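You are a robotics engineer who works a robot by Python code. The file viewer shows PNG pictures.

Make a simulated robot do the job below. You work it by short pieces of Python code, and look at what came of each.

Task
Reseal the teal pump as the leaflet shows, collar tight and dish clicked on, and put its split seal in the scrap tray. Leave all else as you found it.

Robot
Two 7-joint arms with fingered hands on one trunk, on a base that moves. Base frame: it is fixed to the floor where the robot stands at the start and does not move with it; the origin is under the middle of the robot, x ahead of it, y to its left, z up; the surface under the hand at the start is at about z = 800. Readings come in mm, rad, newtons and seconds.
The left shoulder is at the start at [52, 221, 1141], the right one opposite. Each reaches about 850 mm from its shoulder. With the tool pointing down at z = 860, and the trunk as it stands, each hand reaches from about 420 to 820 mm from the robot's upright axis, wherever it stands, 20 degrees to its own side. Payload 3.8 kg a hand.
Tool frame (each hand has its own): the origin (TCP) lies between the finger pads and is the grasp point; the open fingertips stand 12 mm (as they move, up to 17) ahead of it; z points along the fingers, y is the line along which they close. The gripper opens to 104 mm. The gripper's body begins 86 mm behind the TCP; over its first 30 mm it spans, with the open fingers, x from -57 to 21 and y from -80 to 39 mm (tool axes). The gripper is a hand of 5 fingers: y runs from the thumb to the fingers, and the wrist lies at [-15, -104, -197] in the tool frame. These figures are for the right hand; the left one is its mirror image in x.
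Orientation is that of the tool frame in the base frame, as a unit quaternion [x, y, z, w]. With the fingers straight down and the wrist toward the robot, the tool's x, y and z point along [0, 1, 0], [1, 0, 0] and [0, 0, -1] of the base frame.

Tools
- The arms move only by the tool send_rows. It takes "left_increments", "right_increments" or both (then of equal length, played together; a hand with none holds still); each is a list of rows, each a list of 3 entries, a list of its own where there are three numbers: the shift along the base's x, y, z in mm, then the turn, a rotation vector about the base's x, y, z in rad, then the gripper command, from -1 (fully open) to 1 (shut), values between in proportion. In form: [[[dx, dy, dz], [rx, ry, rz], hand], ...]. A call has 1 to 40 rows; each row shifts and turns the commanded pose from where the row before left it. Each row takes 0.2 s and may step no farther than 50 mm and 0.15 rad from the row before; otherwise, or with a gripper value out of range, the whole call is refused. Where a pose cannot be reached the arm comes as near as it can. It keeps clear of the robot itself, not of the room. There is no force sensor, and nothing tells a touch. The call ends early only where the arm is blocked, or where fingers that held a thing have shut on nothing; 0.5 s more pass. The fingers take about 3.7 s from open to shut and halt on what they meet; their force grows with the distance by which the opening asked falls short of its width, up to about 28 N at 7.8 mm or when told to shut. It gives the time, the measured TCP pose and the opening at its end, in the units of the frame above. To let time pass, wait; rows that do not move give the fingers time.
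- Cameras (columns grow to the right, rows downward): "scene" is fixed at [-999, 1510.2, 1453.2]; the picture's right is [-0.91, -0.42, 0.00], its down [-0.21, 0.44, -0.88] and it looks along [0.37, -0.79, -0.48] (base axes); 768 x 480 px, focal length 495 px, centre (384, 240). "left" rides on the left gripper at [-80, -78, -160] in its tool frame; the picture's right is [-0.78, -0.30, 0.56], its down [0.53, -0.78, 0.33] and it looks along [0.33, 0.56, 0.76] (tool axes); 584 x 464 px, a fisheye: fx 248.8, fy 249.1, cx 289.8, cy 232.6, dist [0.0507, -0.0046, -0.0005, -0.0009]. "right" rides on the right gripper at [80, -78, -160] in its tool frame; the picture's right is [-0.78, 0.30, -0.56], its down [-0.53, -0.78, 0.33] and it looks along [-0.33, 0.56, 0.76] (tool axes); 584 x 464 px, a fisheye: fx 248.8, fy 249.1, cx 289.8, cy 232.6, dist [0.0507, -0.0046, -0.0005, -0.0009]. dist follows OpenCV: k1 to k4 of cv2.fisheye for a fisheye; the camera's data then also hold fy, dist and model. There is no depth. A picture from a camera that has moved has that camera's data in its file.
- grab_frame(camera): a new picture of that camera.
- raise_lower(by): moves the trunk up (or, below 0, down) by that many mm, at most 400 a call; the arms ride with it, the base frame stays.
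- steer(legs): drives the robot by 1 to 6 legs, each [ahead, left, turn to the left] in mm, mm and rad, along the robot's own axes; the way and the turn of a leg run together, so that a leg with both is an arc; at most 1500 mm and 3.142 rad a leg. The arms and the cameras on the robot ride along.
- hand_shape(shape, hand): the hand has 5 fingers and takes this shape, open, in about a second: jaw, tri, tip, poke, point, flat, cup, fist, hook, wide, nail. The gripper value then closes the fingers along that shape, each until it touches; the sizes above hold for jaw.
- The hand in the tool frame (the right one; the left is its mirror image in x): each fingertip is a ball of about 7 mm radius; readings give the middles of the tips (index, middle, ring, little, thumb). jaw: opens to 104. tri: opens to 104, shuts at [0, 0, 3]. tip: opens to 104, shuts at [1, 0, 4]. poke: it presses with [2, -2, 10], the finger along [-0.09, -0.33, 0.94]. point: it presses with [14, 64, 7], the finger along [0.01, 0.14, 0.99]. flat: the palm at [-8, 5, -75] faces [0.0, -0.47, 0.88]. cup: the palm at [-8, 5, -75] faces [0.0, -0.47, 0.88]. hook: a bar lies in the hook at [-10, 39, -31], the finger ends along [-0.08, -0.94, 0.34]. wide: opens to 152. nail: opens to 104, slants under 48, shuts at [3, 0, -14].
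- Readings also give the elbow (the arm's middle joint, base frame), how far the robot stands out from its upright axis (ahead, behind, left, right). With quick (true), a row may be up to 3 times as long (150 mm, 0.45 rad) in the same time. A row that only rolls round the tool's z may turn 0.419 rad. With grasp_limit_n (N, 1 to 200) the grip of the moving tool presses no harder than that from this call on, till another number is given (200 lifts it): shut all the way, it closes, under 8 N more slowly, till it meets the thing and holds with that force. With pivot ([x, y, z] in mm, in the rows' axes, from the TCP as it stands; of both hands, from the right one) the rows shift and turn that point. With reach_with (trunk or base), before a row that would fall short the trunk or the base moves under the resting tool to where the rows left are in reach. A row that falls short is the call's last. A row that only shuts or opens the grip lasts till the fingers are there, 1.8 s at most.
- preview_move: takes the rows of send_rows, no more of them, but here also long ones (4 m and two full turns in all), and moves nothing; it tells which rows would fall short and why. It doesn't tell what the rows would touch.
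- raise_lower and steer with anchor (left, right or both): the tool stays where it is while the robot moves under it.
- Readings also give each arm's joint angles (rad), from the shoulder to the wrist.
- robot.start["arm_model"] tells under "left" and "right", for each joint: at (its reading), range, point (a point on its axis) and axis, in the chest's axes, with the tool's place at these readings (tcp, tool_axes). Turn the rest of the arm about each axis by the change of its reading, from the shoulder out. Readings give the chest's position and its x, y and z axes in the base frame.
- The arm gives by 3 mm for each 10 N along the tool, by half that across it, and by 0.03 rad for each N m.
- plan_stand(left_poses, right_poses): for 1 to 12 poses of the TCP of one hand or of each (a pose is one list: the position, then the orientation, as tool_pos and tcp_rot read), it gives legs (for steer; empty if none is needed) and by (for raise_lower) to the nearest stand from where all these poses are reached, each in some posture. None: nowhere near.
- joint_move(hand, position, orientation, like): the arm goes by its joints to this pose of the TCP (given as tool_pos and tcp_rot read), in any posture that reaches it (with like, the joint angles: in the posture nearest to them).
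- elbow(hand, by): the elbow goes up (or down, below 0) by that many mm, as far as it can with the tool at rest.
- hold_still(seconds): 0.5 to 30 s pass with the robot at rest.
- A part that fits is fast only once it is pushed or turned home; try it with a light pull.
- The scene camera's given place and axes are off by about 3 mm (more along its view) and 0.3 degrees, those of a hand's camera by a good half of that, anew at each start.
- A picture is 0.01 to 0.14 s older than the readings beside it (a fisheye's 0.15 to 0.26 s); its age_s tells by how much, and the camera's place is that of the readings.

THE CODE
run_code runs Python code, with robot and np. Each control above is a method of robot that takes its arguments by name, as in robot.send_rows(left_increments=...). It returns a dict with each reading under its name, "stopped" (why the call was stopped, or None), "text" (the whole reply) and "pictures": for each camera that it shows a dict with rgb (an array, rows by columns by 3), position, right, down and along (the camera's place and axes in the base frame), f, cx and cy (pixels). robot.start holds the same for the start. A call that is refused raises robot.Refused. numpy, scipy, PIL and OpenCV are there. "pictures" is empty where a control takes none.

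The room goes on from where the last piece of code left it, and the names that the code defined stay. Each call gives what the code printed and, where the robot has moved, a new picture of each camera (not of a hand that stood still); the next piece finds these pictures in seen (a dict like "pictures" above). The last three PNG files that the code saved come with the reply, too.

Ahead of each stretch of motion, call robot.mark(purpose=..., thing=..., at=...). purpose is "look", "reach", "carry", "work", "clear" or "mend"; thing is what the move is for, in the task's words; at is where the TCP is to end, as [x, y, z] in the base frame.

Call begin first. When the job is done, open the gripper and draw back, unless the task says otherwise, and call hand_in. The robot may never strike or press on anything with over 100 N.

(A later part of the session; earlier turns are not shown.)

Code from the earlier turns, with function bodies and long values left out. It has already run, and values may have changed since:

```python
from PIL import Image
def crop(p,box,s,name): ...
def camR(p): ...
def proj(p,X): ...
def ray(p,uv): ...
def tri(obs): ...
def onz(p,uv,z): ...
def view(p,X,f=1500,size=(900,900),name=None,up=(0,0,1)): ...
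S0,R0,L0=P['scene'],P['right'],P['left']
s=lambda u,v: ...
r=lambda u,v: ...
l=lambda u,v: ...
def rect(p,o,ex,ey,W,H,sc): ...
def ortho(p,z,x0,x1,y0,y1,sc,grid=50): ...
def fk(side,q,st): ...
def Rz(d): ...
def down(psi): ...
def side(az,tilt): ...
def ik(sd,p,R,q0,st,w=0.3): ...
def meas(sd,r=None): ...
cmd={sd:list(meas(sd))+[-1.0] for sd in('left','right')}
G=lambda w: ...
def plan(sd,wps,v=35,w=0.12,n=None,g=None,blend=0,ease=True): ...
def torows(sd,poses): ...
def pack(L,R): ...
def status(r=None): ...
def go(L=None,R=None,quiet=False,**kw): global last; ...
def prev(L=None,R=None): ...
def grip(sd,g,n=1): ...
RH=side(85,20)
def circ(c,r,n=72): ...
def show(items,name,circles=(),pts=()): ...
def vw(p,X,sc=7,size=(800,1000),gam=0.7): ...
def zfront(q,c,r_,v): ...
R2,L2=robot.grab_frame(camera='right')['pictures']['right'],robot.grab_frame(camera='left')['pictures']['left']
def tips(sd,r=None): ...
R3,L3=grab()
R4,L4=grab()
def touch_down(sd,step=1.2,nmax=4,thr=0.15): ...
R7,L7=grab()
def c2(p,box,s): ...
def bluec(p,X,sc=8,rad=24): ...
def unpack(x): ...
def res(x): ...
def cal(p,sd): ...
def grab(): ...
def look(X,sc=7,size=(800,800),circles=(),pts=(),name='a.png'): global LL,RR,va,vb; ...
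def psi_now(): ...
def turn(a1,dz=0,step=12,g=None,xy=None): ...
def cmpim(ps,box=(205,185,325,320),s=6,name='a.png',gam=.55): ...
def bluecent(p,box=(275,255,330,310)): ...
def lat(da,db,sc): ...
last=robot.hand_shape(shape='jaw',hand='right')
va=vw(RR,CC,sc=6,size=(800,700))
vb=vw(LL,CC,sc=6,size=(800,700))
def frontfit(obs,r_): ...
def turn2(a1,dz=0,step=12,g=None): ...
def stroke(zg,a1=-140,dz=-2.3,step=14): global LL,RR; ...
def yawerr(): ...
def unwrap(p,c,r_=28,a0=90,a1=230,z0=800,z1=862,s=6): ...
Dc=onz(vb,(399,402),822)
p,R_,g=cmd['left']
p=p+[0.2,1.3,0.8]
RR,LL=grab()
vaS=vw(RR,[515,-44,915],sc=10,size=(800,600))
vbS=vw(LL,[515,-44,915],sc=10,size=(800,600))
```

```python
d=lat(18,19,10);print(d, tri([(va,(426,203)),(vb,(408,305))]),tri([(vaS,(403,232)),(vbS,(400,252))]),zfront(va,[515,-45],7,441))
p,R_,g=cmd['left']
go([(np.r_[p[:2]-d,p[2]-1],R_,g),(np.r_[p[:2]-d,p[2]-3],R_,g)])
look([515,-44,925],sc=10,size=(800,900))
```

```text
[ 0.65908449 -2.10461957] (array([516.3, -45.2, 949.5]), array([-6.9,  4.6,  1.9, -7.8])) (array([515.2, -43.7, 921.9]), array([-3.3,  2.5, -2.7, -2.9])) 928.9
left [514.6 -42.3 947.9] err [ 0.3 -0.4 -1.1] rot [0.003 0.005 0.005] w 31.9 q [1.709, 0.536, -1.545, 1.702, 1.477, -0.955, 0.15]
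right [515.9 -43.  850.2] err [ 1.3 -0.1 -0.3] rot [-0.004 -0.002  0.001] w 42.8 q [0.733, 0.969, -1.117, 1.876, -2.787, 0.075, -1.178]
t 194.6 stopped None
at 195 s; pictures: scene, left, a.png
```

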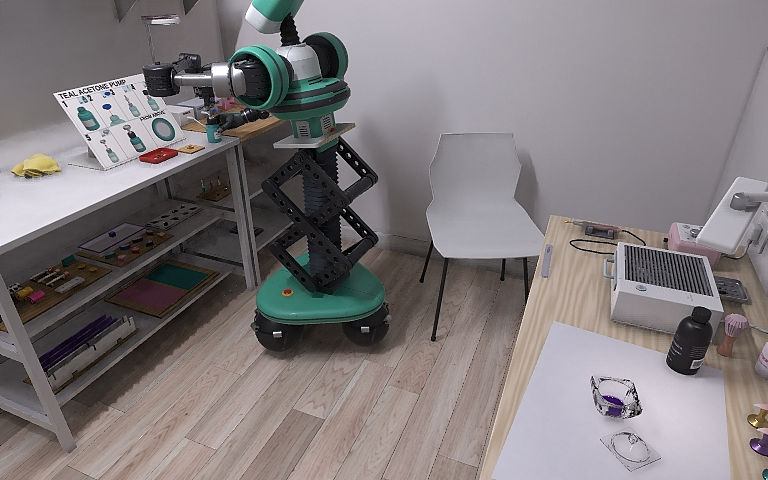

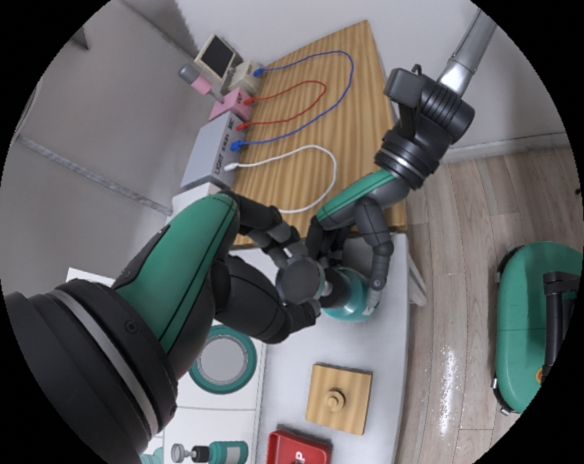

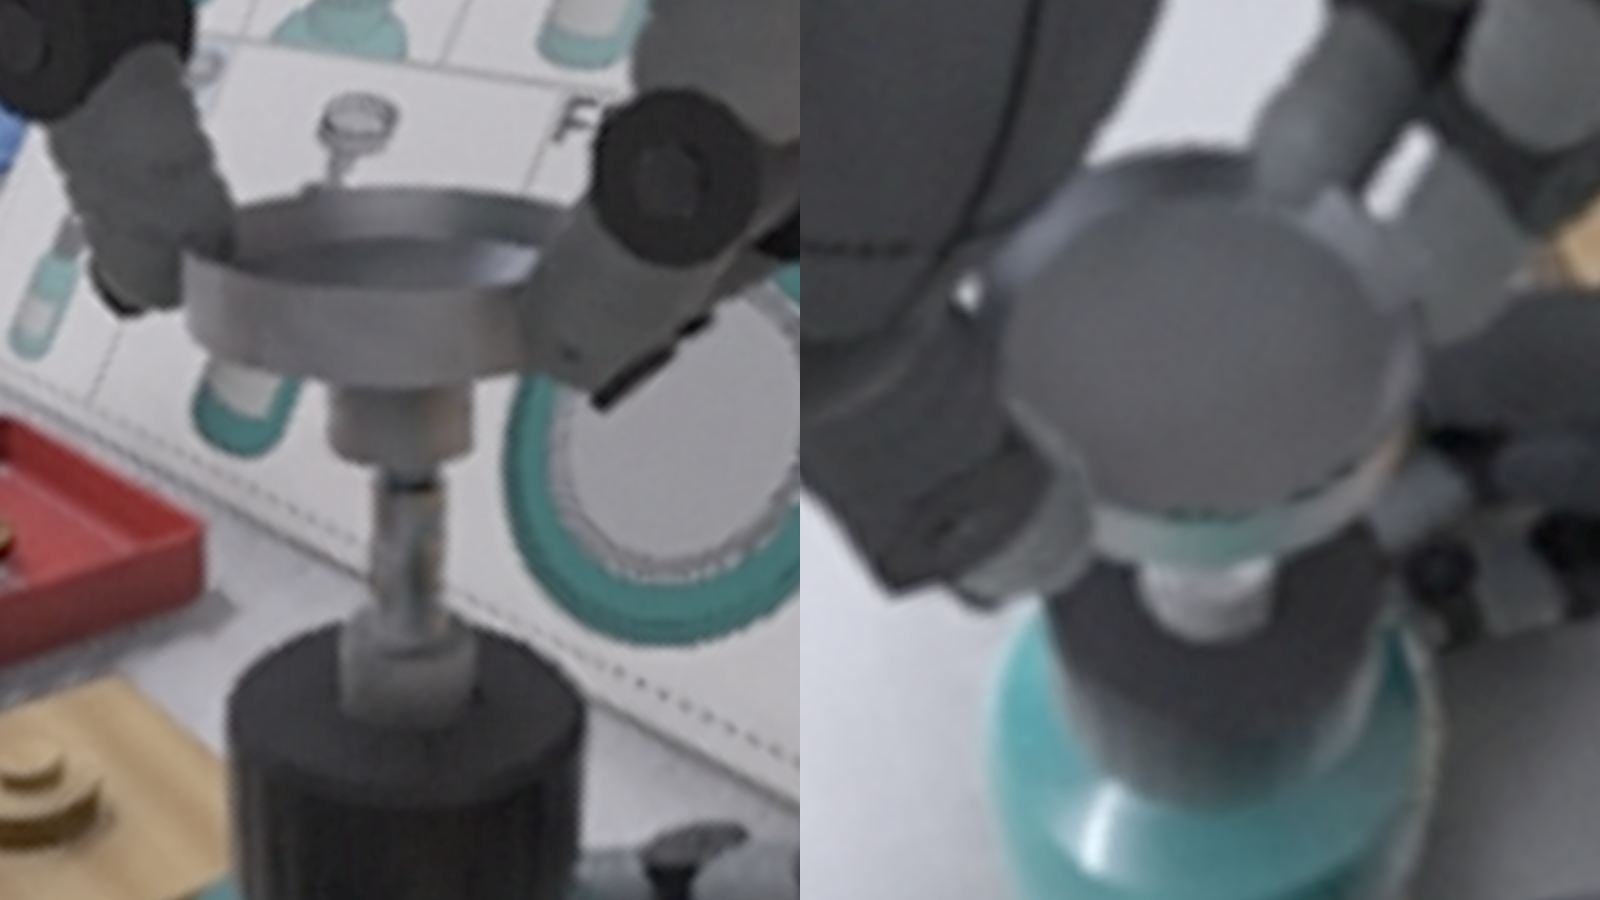

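```python
d=lat(-7,-7,10);p,R_,g=cmd['left'];xy=p[:2]-d
robot.mark(purpose='work',thing='dish',at=[*xy,933])
go([(np.r_[xy,z],R_,g) for z in(948,946.5,944.5,942)]);print(last['left_fingertips'])
look([515,-44,925],sc=10,size=(800,900))
```

```text
left [514.9 -42.7 941. ] err [ 0.3 -0.  -1. ] rot [0.003 0.005 0.005] w 31.9 q [1.696, 0.532, -1.55, 1.698, 1.466, -0.946, 0.15]
right [515.8 -42.9 850.1] err [ 1.2  0.  -0.4] rot [-0.006 -0.002 -0.001] w 42.8 q [0.731, 0.969, -1.115, 1.876, -2.787, 0.073, -1.178]
t 195.9 stopped None
[[-9.0, 22.8, 4.1], [8.7, 24.6, 3.2], [24.5, -4.4, -65.8], [36.8, -6.0, -71.0], [-0.8, -23.5, 2.9]]
at 196 s; pictures: scene, left, a.png
```

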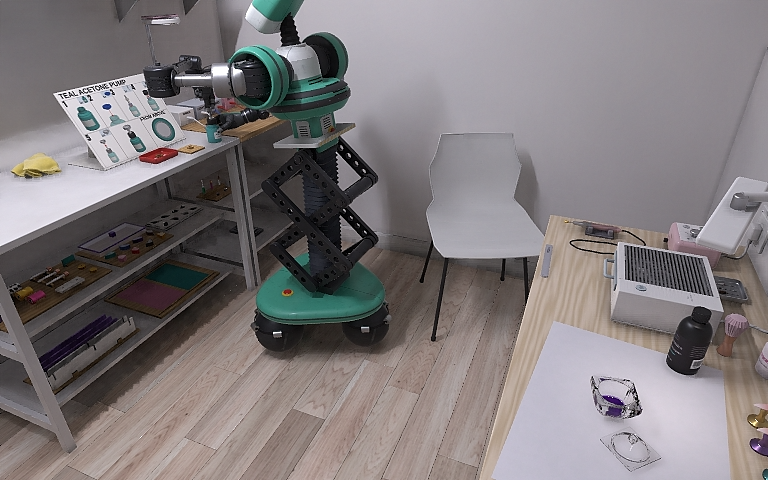

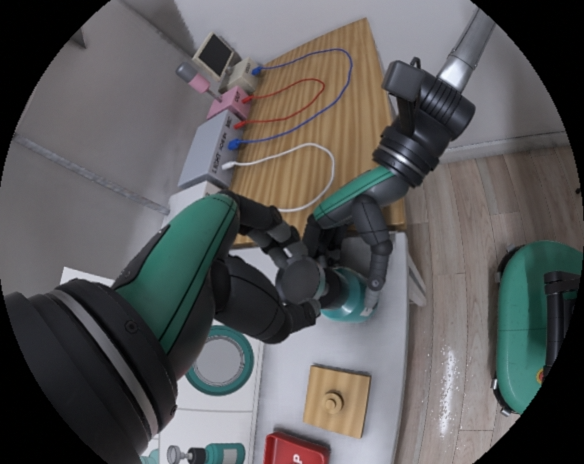

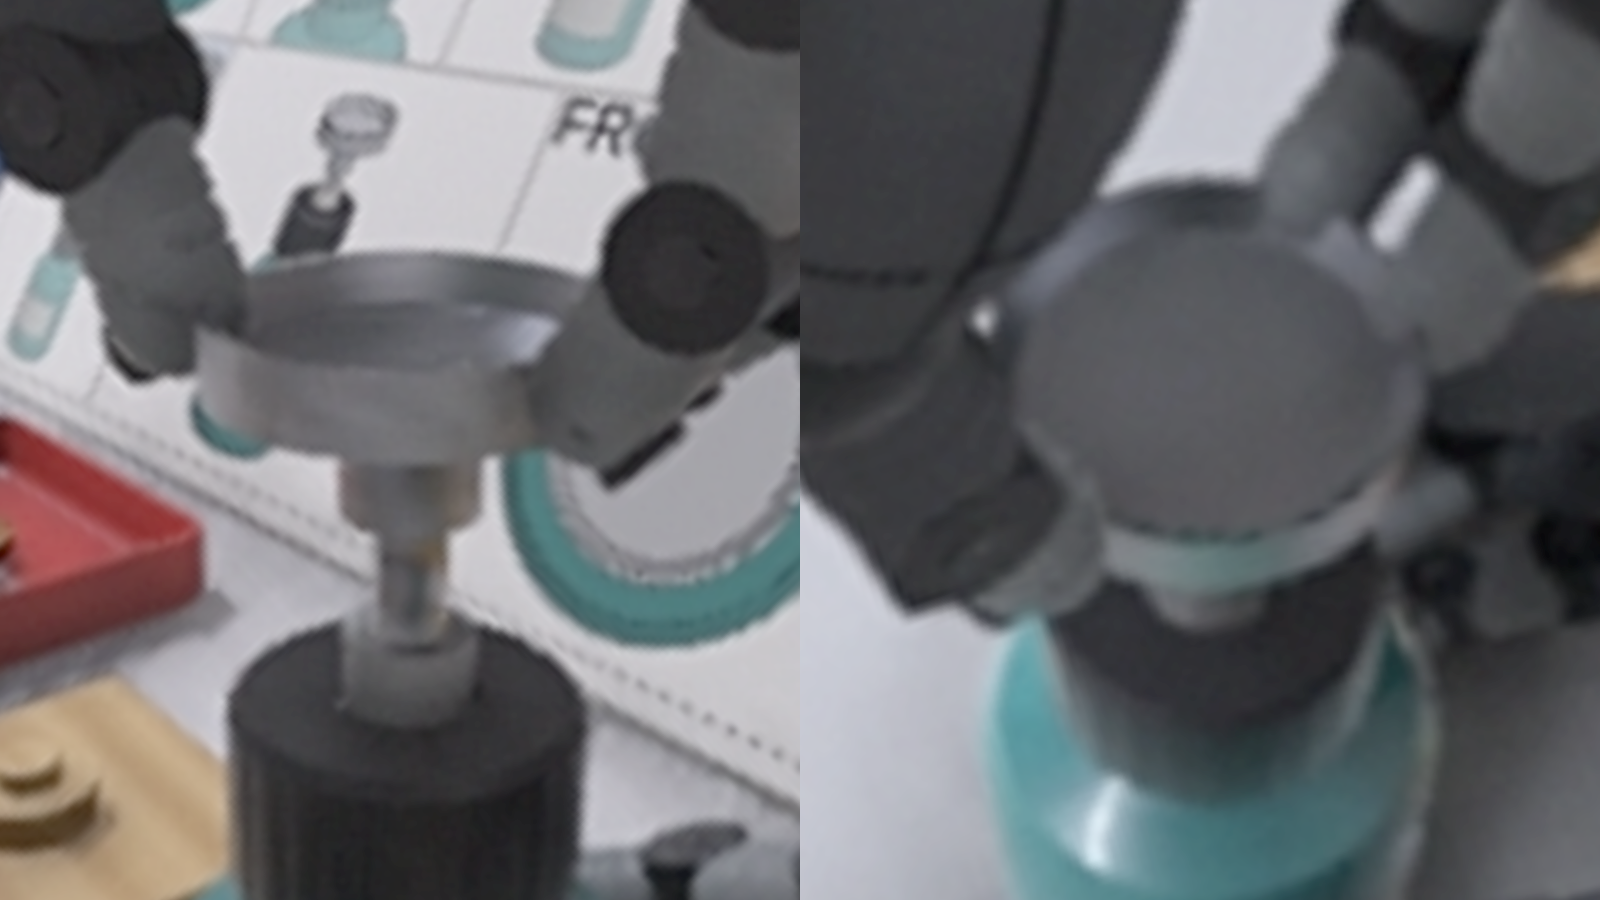

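```python
p,R_,g=cmd['left'];xy=p[:2]
go([(np.r_[xy,z],R_,g) for z in(939.5,937,934.5,932,930,929)]);print(last['left_fingertips'])
RR,LL=grab();Rpress=RR
cmpim([R4,RR],box=(175,165,295,290),s=7)
```

```text
left [515.4 -43.8 935.3] err [ 0.8 -1.1  6.3] rot [0.    0.    0.002] w 31.6 q [1.681, 0.532, -1.553, 1.696, 1.449, -0.93, 0.15]
right [515.1 -42.9 850.2] err [ 0.5  0.  -0.3] rot [-0.006 -0.002 -0.001] w 43.0 q [0.733, 0.967, -1.117, 1.874, -2.787, 0.073, -1.178]
t 197.3 stopped None
[[-9.0, 22.8, 4.1], [9.3, 24.2, 2.5], [24.5, -4.4, -65.8], [36.8, -6.0, -71.0], [-0.8, -23.5, 2.9]]
at 197 s; pictures: scene, left, a.png
```

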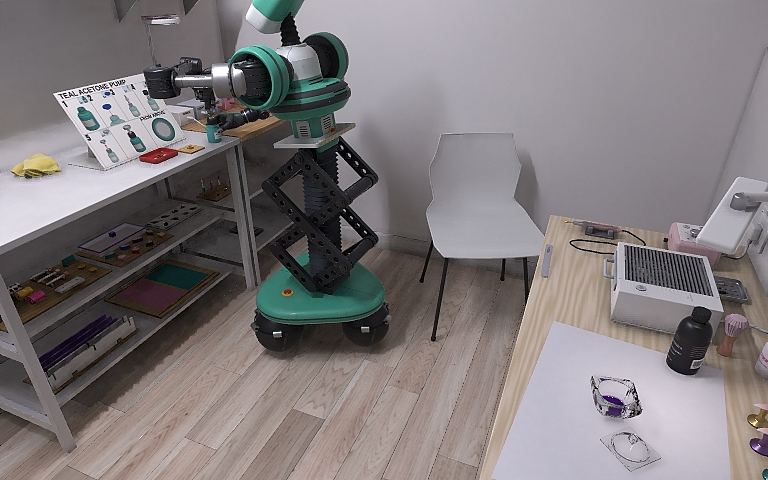

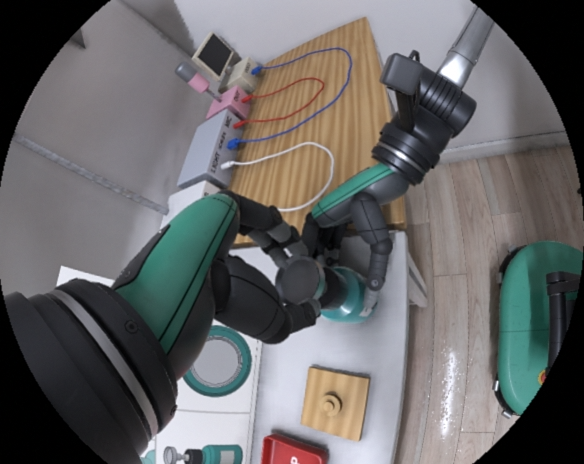

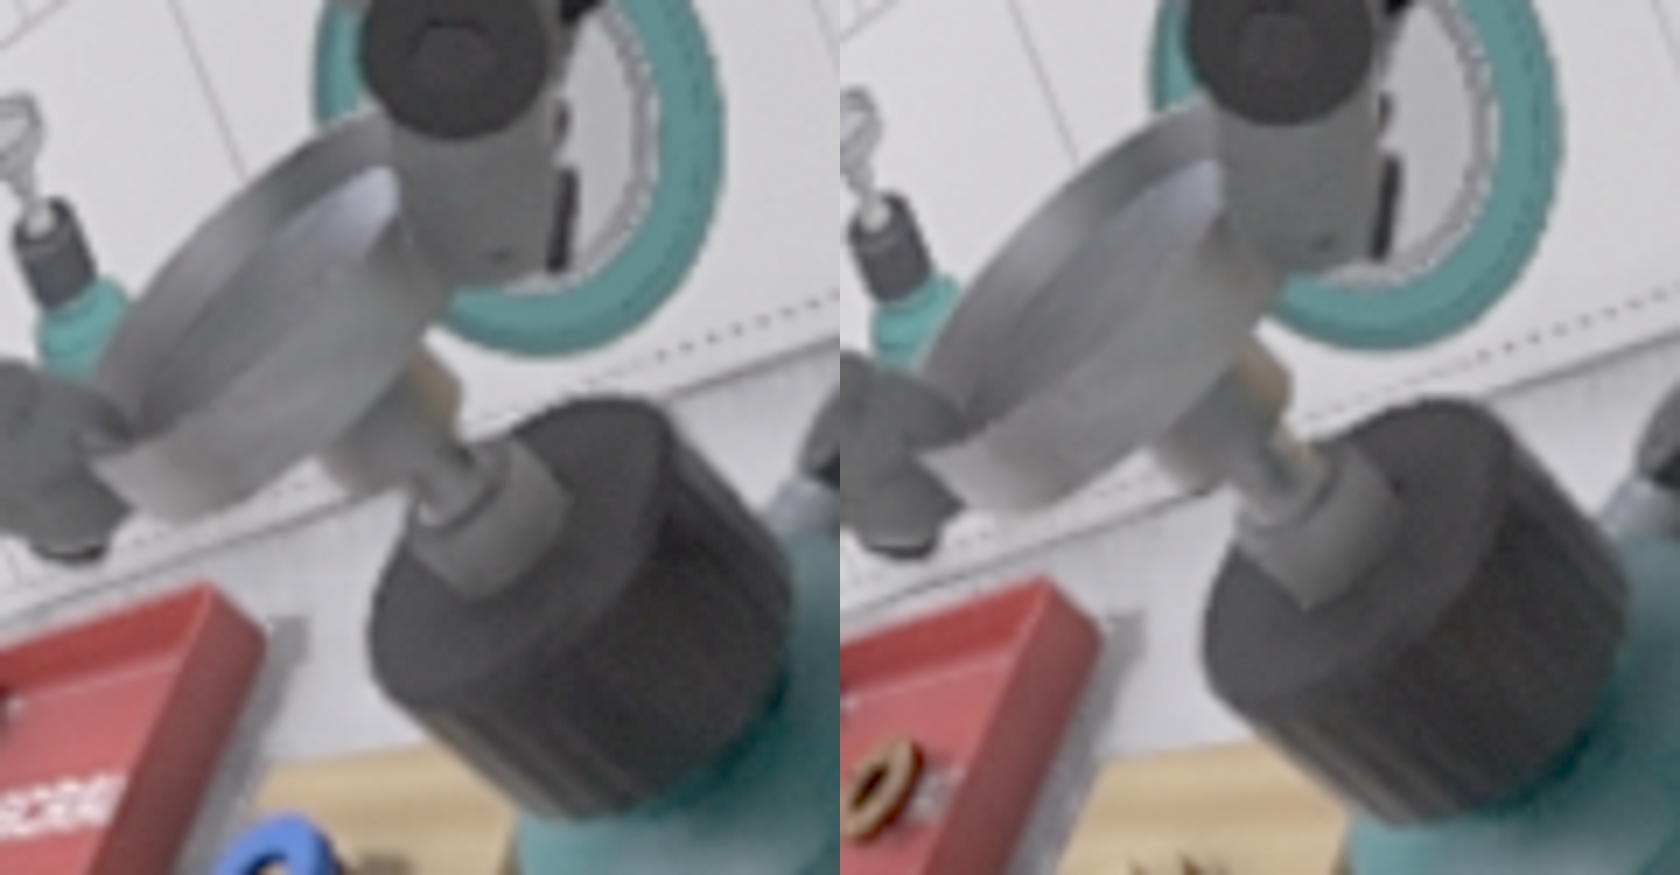

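```python
def avgR(n=4):
    ps=[grab()[0] for i in range(n)];q=dict(ps[0]);q['rgb']=np.mean([p_['rgb'] for p_ in ps],0).astype(np.uint8);return q
def samecam(p): q=dict(Rpress);q['rgb']=p['rgb'];return q
def strip(ps,name='a.png'):
    ims=[]
    for p_ in ps:
        q=vw(samecam(p_),[515.6,-43.8,916],sc=16,size=(420,1000),gam=.6);im=q['rgb'].copy();im[::50,::6]=(255,255,0);ims.append(im)
    Image.fromarray(np.hstack(ims)).save(name)
Rpress=avgR();strip([R2,R3,R4,Rpress])
```

```text
at 197 s; pictures: a.png
```

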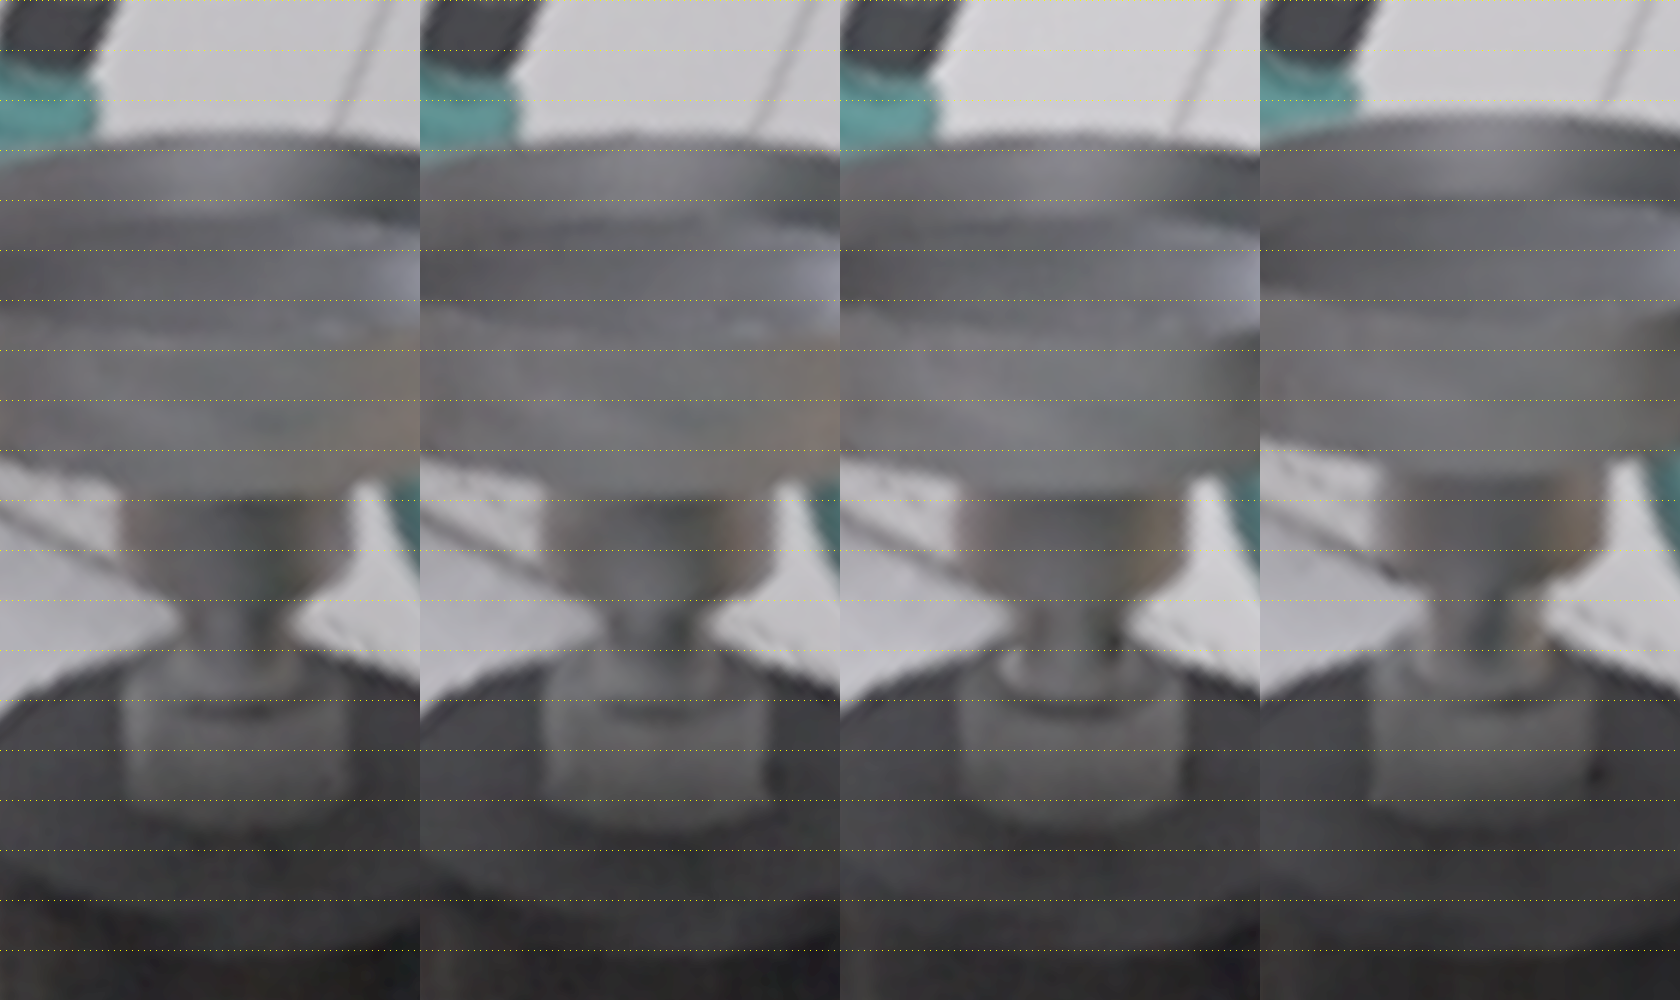

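```python
p,R_,g=cmd['left'];xy=p[:2]+[0.3,-0.5]
go([(np.r_[xy,z],R_,g) for z in(927.5,926,925)],grasp_limit_n=200);print(last['left_fingertips'])
Rp2=avgR();strip([R3,Rpress,Rp2]);cmpim([Rpress,Rp2],box=(175,165,295,290),s=7,name='b.png')
```

```text
left [514.5 -44.6 935.2] err [-0.4 -1.4 10.2] rot [-0.001 -0.004  0.002] w 30.8 q [1.679, 0.531, -1.553, 1.695, 1.445, -0.929, 0.152]
right [514.  -45.6 850.6] err [-0.6 -2.7  0.1] rot [-0.005 -0.001 -0.002] w 42.9 q [0.733, 0.969, -1.117, 1.874, -2.786, 0.073, -1.178]
t 198.1 stopped None
[[-8.9, 22.4, 3.9], [9.6, 22.8, 2.7], [24.5, -4.4, -65.8], [36.8, -6.0, -71.0], [-0.6, -25.4, 3.5]]
at 198 s; pictures: scene, a.png, b.png
```

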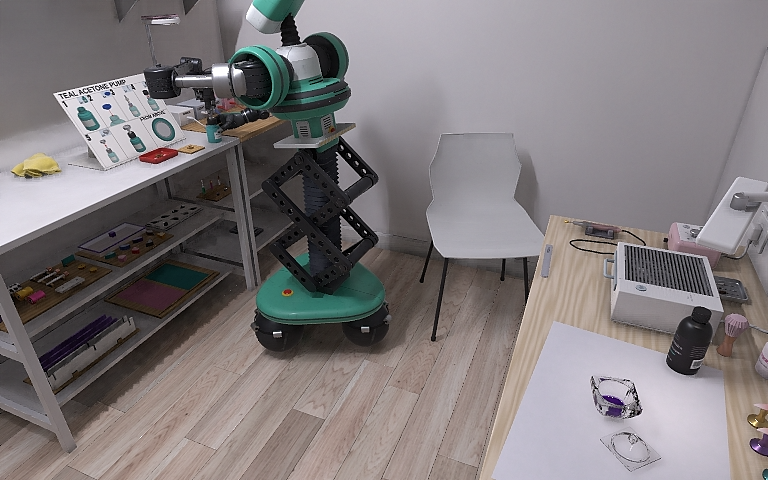

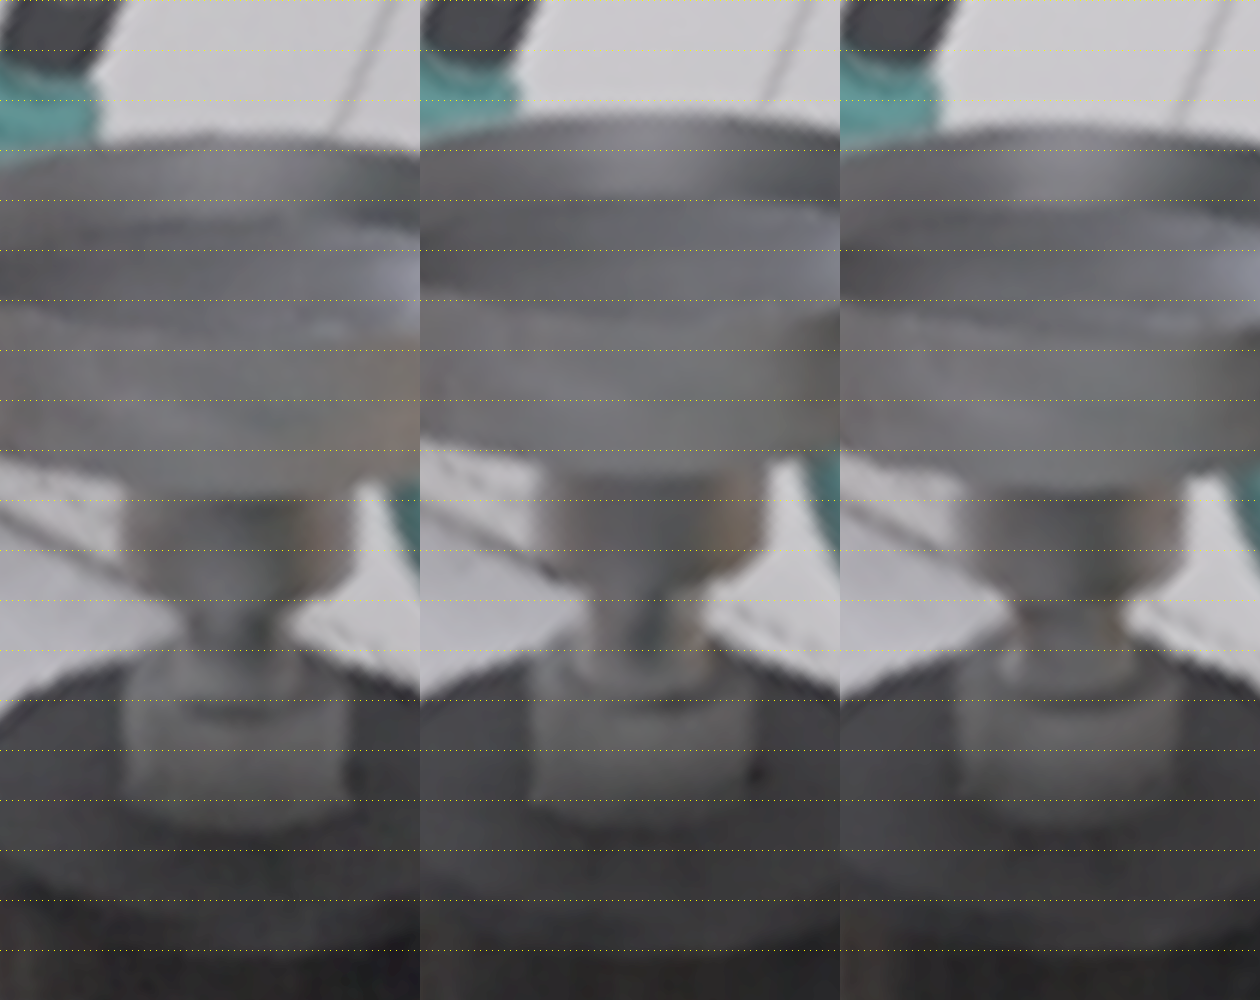

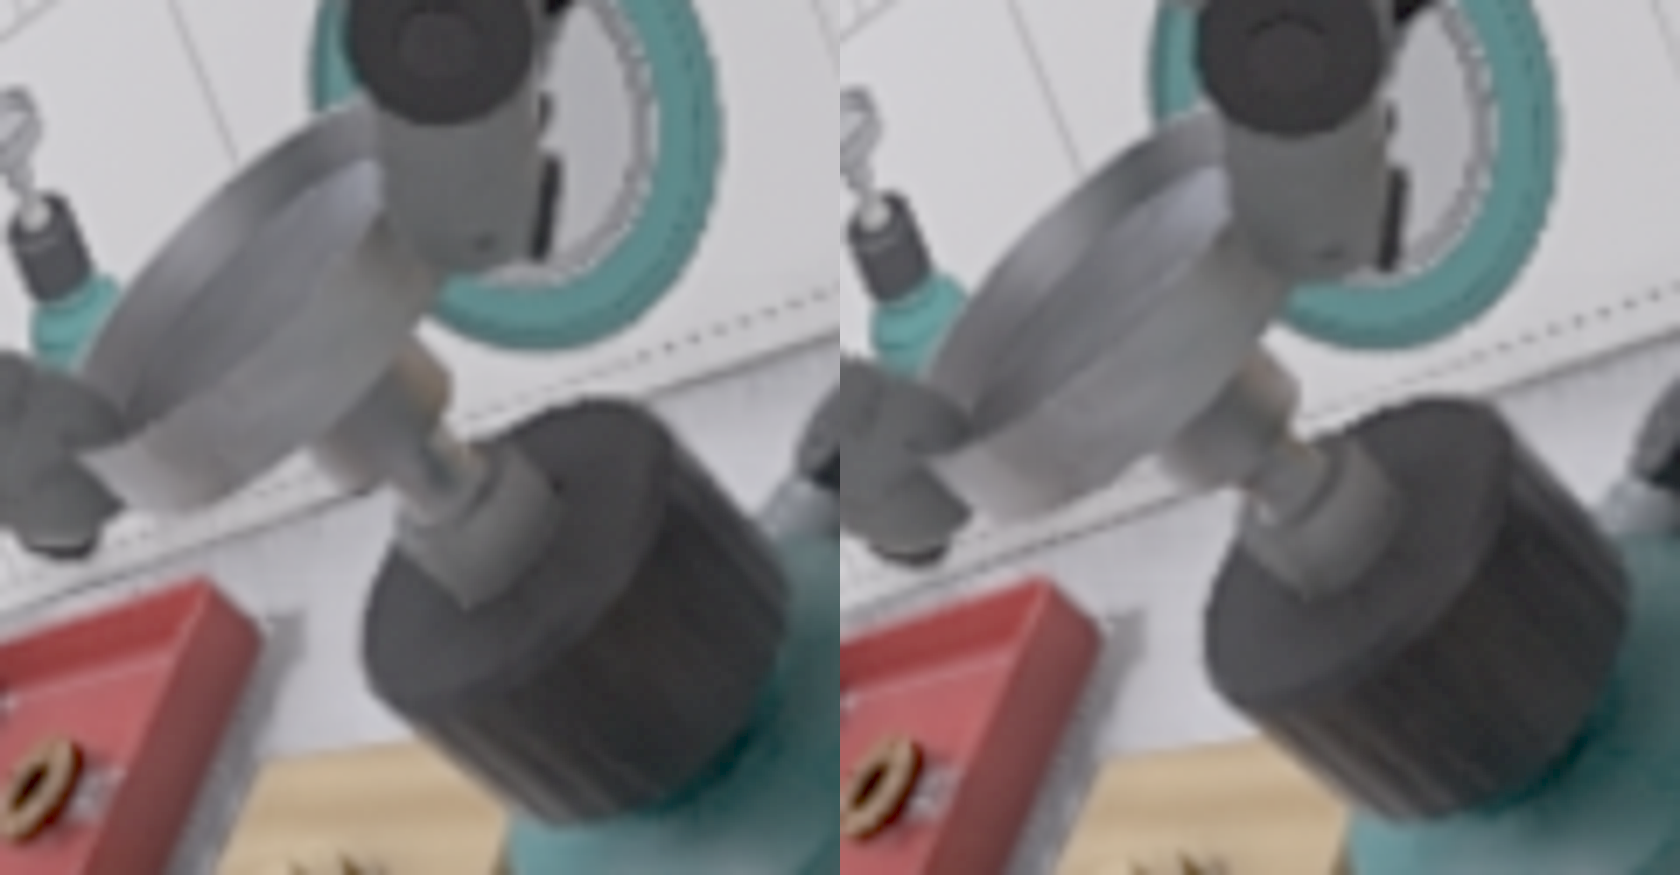

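```python
p,R_,g=cmd['left'];xy=p[:2]+[0,-0.5]
go([(np.r_[xy,z],R_,g) for z in(929,933,935.5,937.3)]);print(last['left_fingertips'])
Rp3=avgR();strip([R3,Rpress,Rp2,Rp3])
```

```text
left [516.7 -43.2 936.1] err [ 1.8  0.5 -1.2] rot [0.003 0.003 0.007] w 30.1 q [1.684, 0.529, -1.548, 1.696, 1.45, -0.944, 0.154]
right [516.4 -43.8 851.1] err [ 1.8 -0.9  0.6] rot [-0.002 -0.002 -0.001] w 42.9 q [0.733, 0.969, -1.115, 1.88, -2.786, 0.075, -1.176]
t 199.2 stopped None
[[-8.8, 23.1, 3.8], [9.5, 23.9, 3.4], [24.5, -4.4, -65.8], [36.8, -6.0, -71.0], [-1.2, -22.7, 2.9]]
at 199 s; pictures: scene, a.png
```

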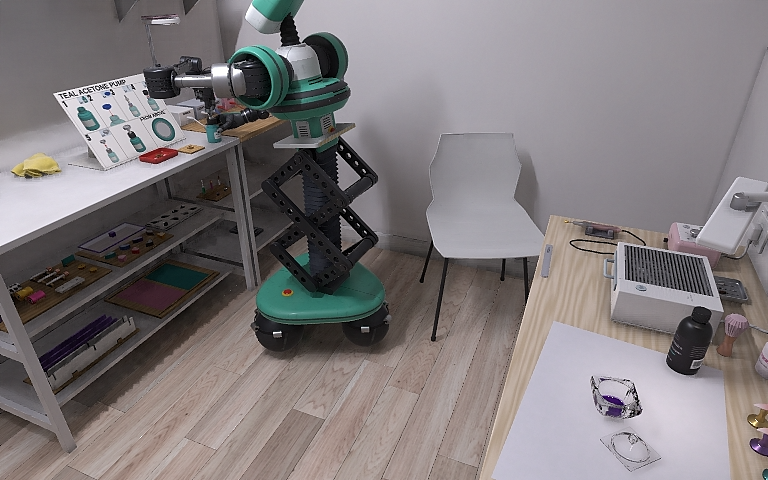

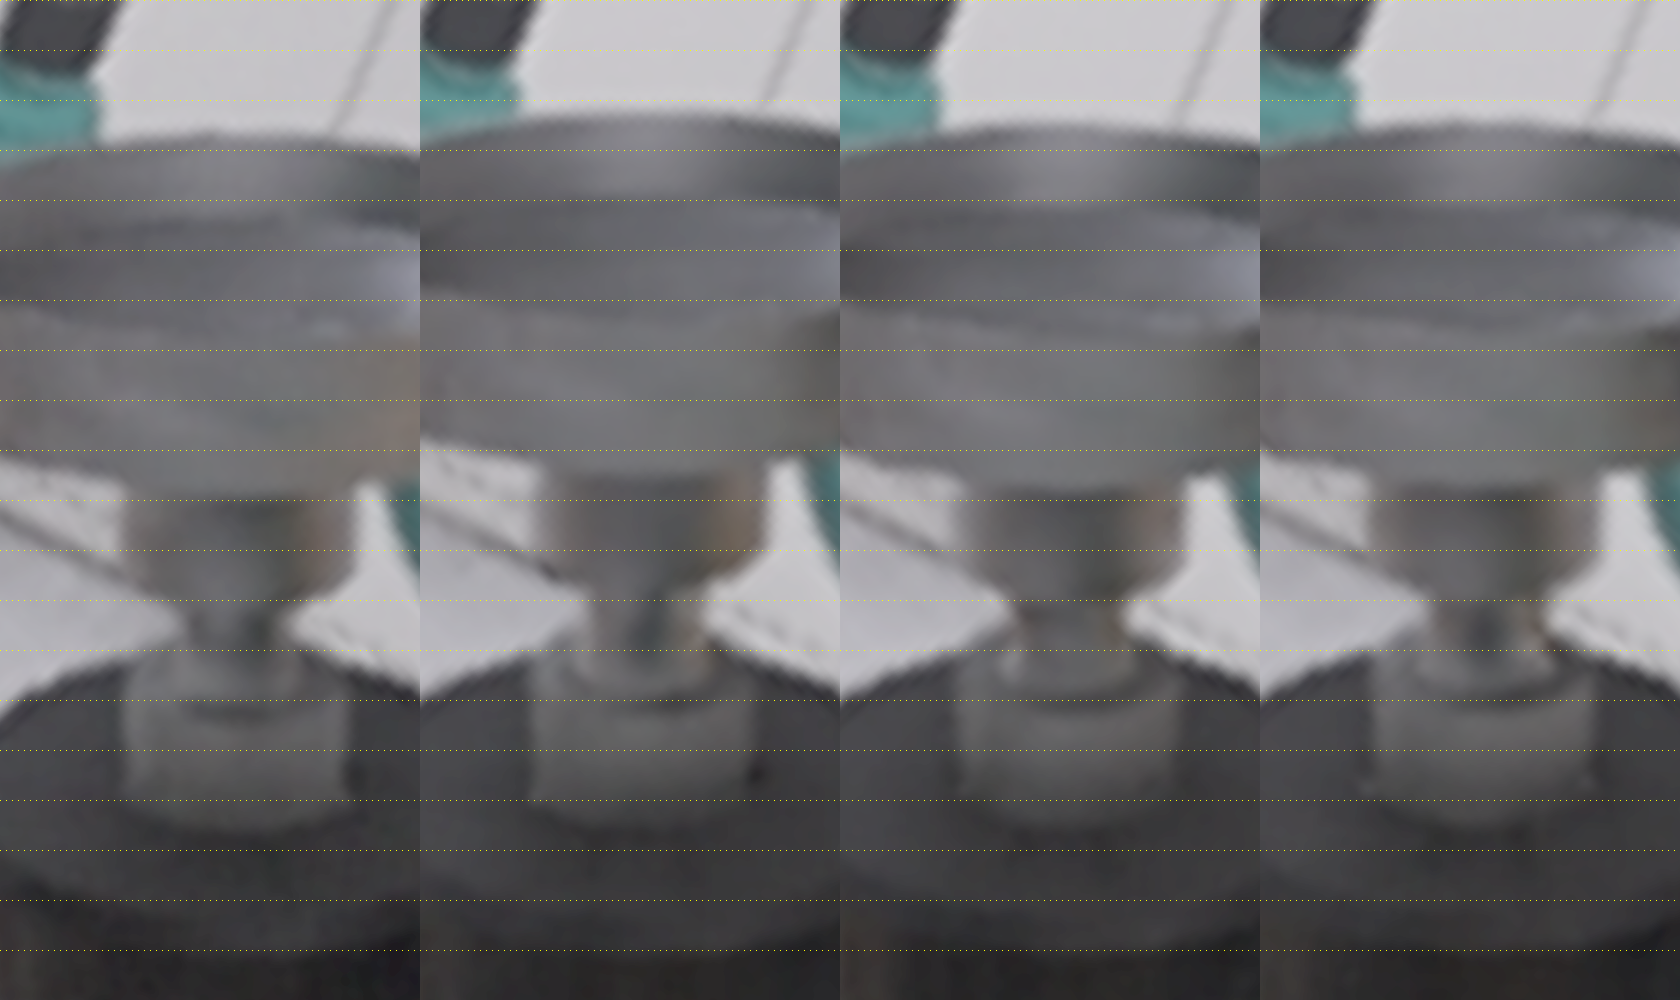

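```python
p,R_,g=cmd['left']
go([(p+[0,0,1.3],R_,g)])
Rp4=avgR();strip([R3,Rp2,Rp3,Rp4])
```

```text
left [514.9 -44.6 937.6] err [-0.  -0.9 -1. ] rot [0.001 0.002 0.007] w 30.0 q [1.684, 0.529, -1.546, 1.696, 1.452, -0.944, 0.152]
right [516.4 -43.8 851.5] err [ 1.8 -0.9  1. ] rot [-0.003 -0.003  0.   ] w 42.9 q [0.733, 0.969, -1.115, 1.878, -2.786, 0.075, -1.176]
t 199.9 stopped None
at 200 s; pictures: scene, a.png
```

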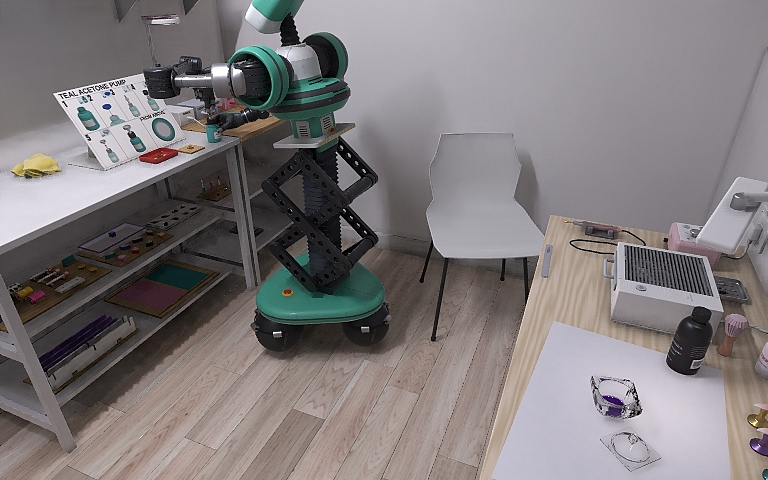

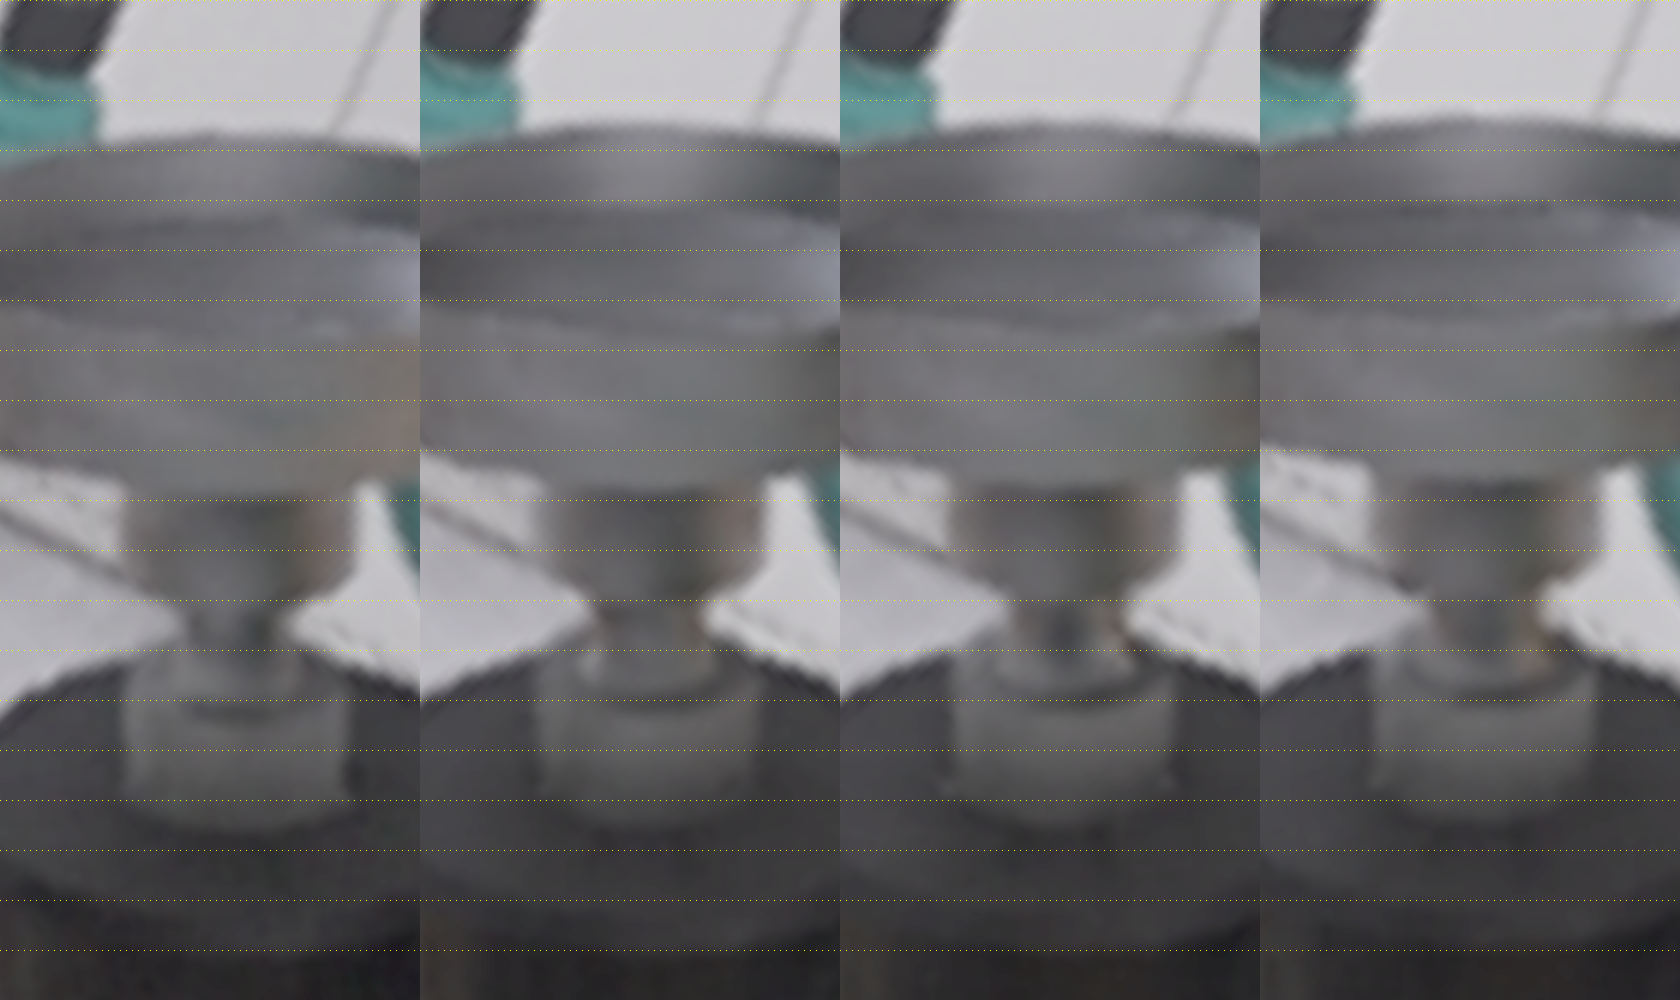

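```python
robot.mark(purpose='clear',thing='teal pump',at=[495,40,1040])
p,R_,g=cmd['left'];p=np.r_[p[:2],934]
go([(p,R_,g),(p,R_,G(62))],quiet=True)
Rfin=avgR();strip([R3,Rfin],name='b.png')
pr,Rr_,_=cmd['right']
go(R=[(pr,Rr_,G(82))],quiet=True)
Lp=plan('left',[(np.r_[p[:2],985],None),([495,40,1040],None)],v=22,blend=1,g=-1)
Rp=plan('right',[(pr-RH[:,2]*60+[0,0,3],None),(pr-RH[:,2]*115+[-5,0,25],None)],v=20,blend=1,g=-1)
go(Lp,Rp)
look([515,-44,875],sc=5)
a=np.array(ortho(L0,801,420,720,-140,330,2));b=np.array(ortho(LL,801,420,720,-140,330,2));Image.fromarray(np.hstack([a,b])).save('c.png')
```

```text
left [ 495.5   39.1 1039.1] err [ 0.5 -0.9 -0.9] rot [-0.001  0.002  0.005] w 103.7 q [1.829, 0.784, -1.424, 1.845, 1.684, -1.121, 0.042]
right [ 500.7 -149.9  915.3] err [0.5 0.7 0.5] rot [-0.003 -0.003  0.   ] w 99.4 q [1.297, 1.368, -1.635, 2.002, -2.618, -0.155, -1.072]
t 205.6 stopped None
at 206 s; pictures: scene, right, left, b.png, a.png, c.png
```

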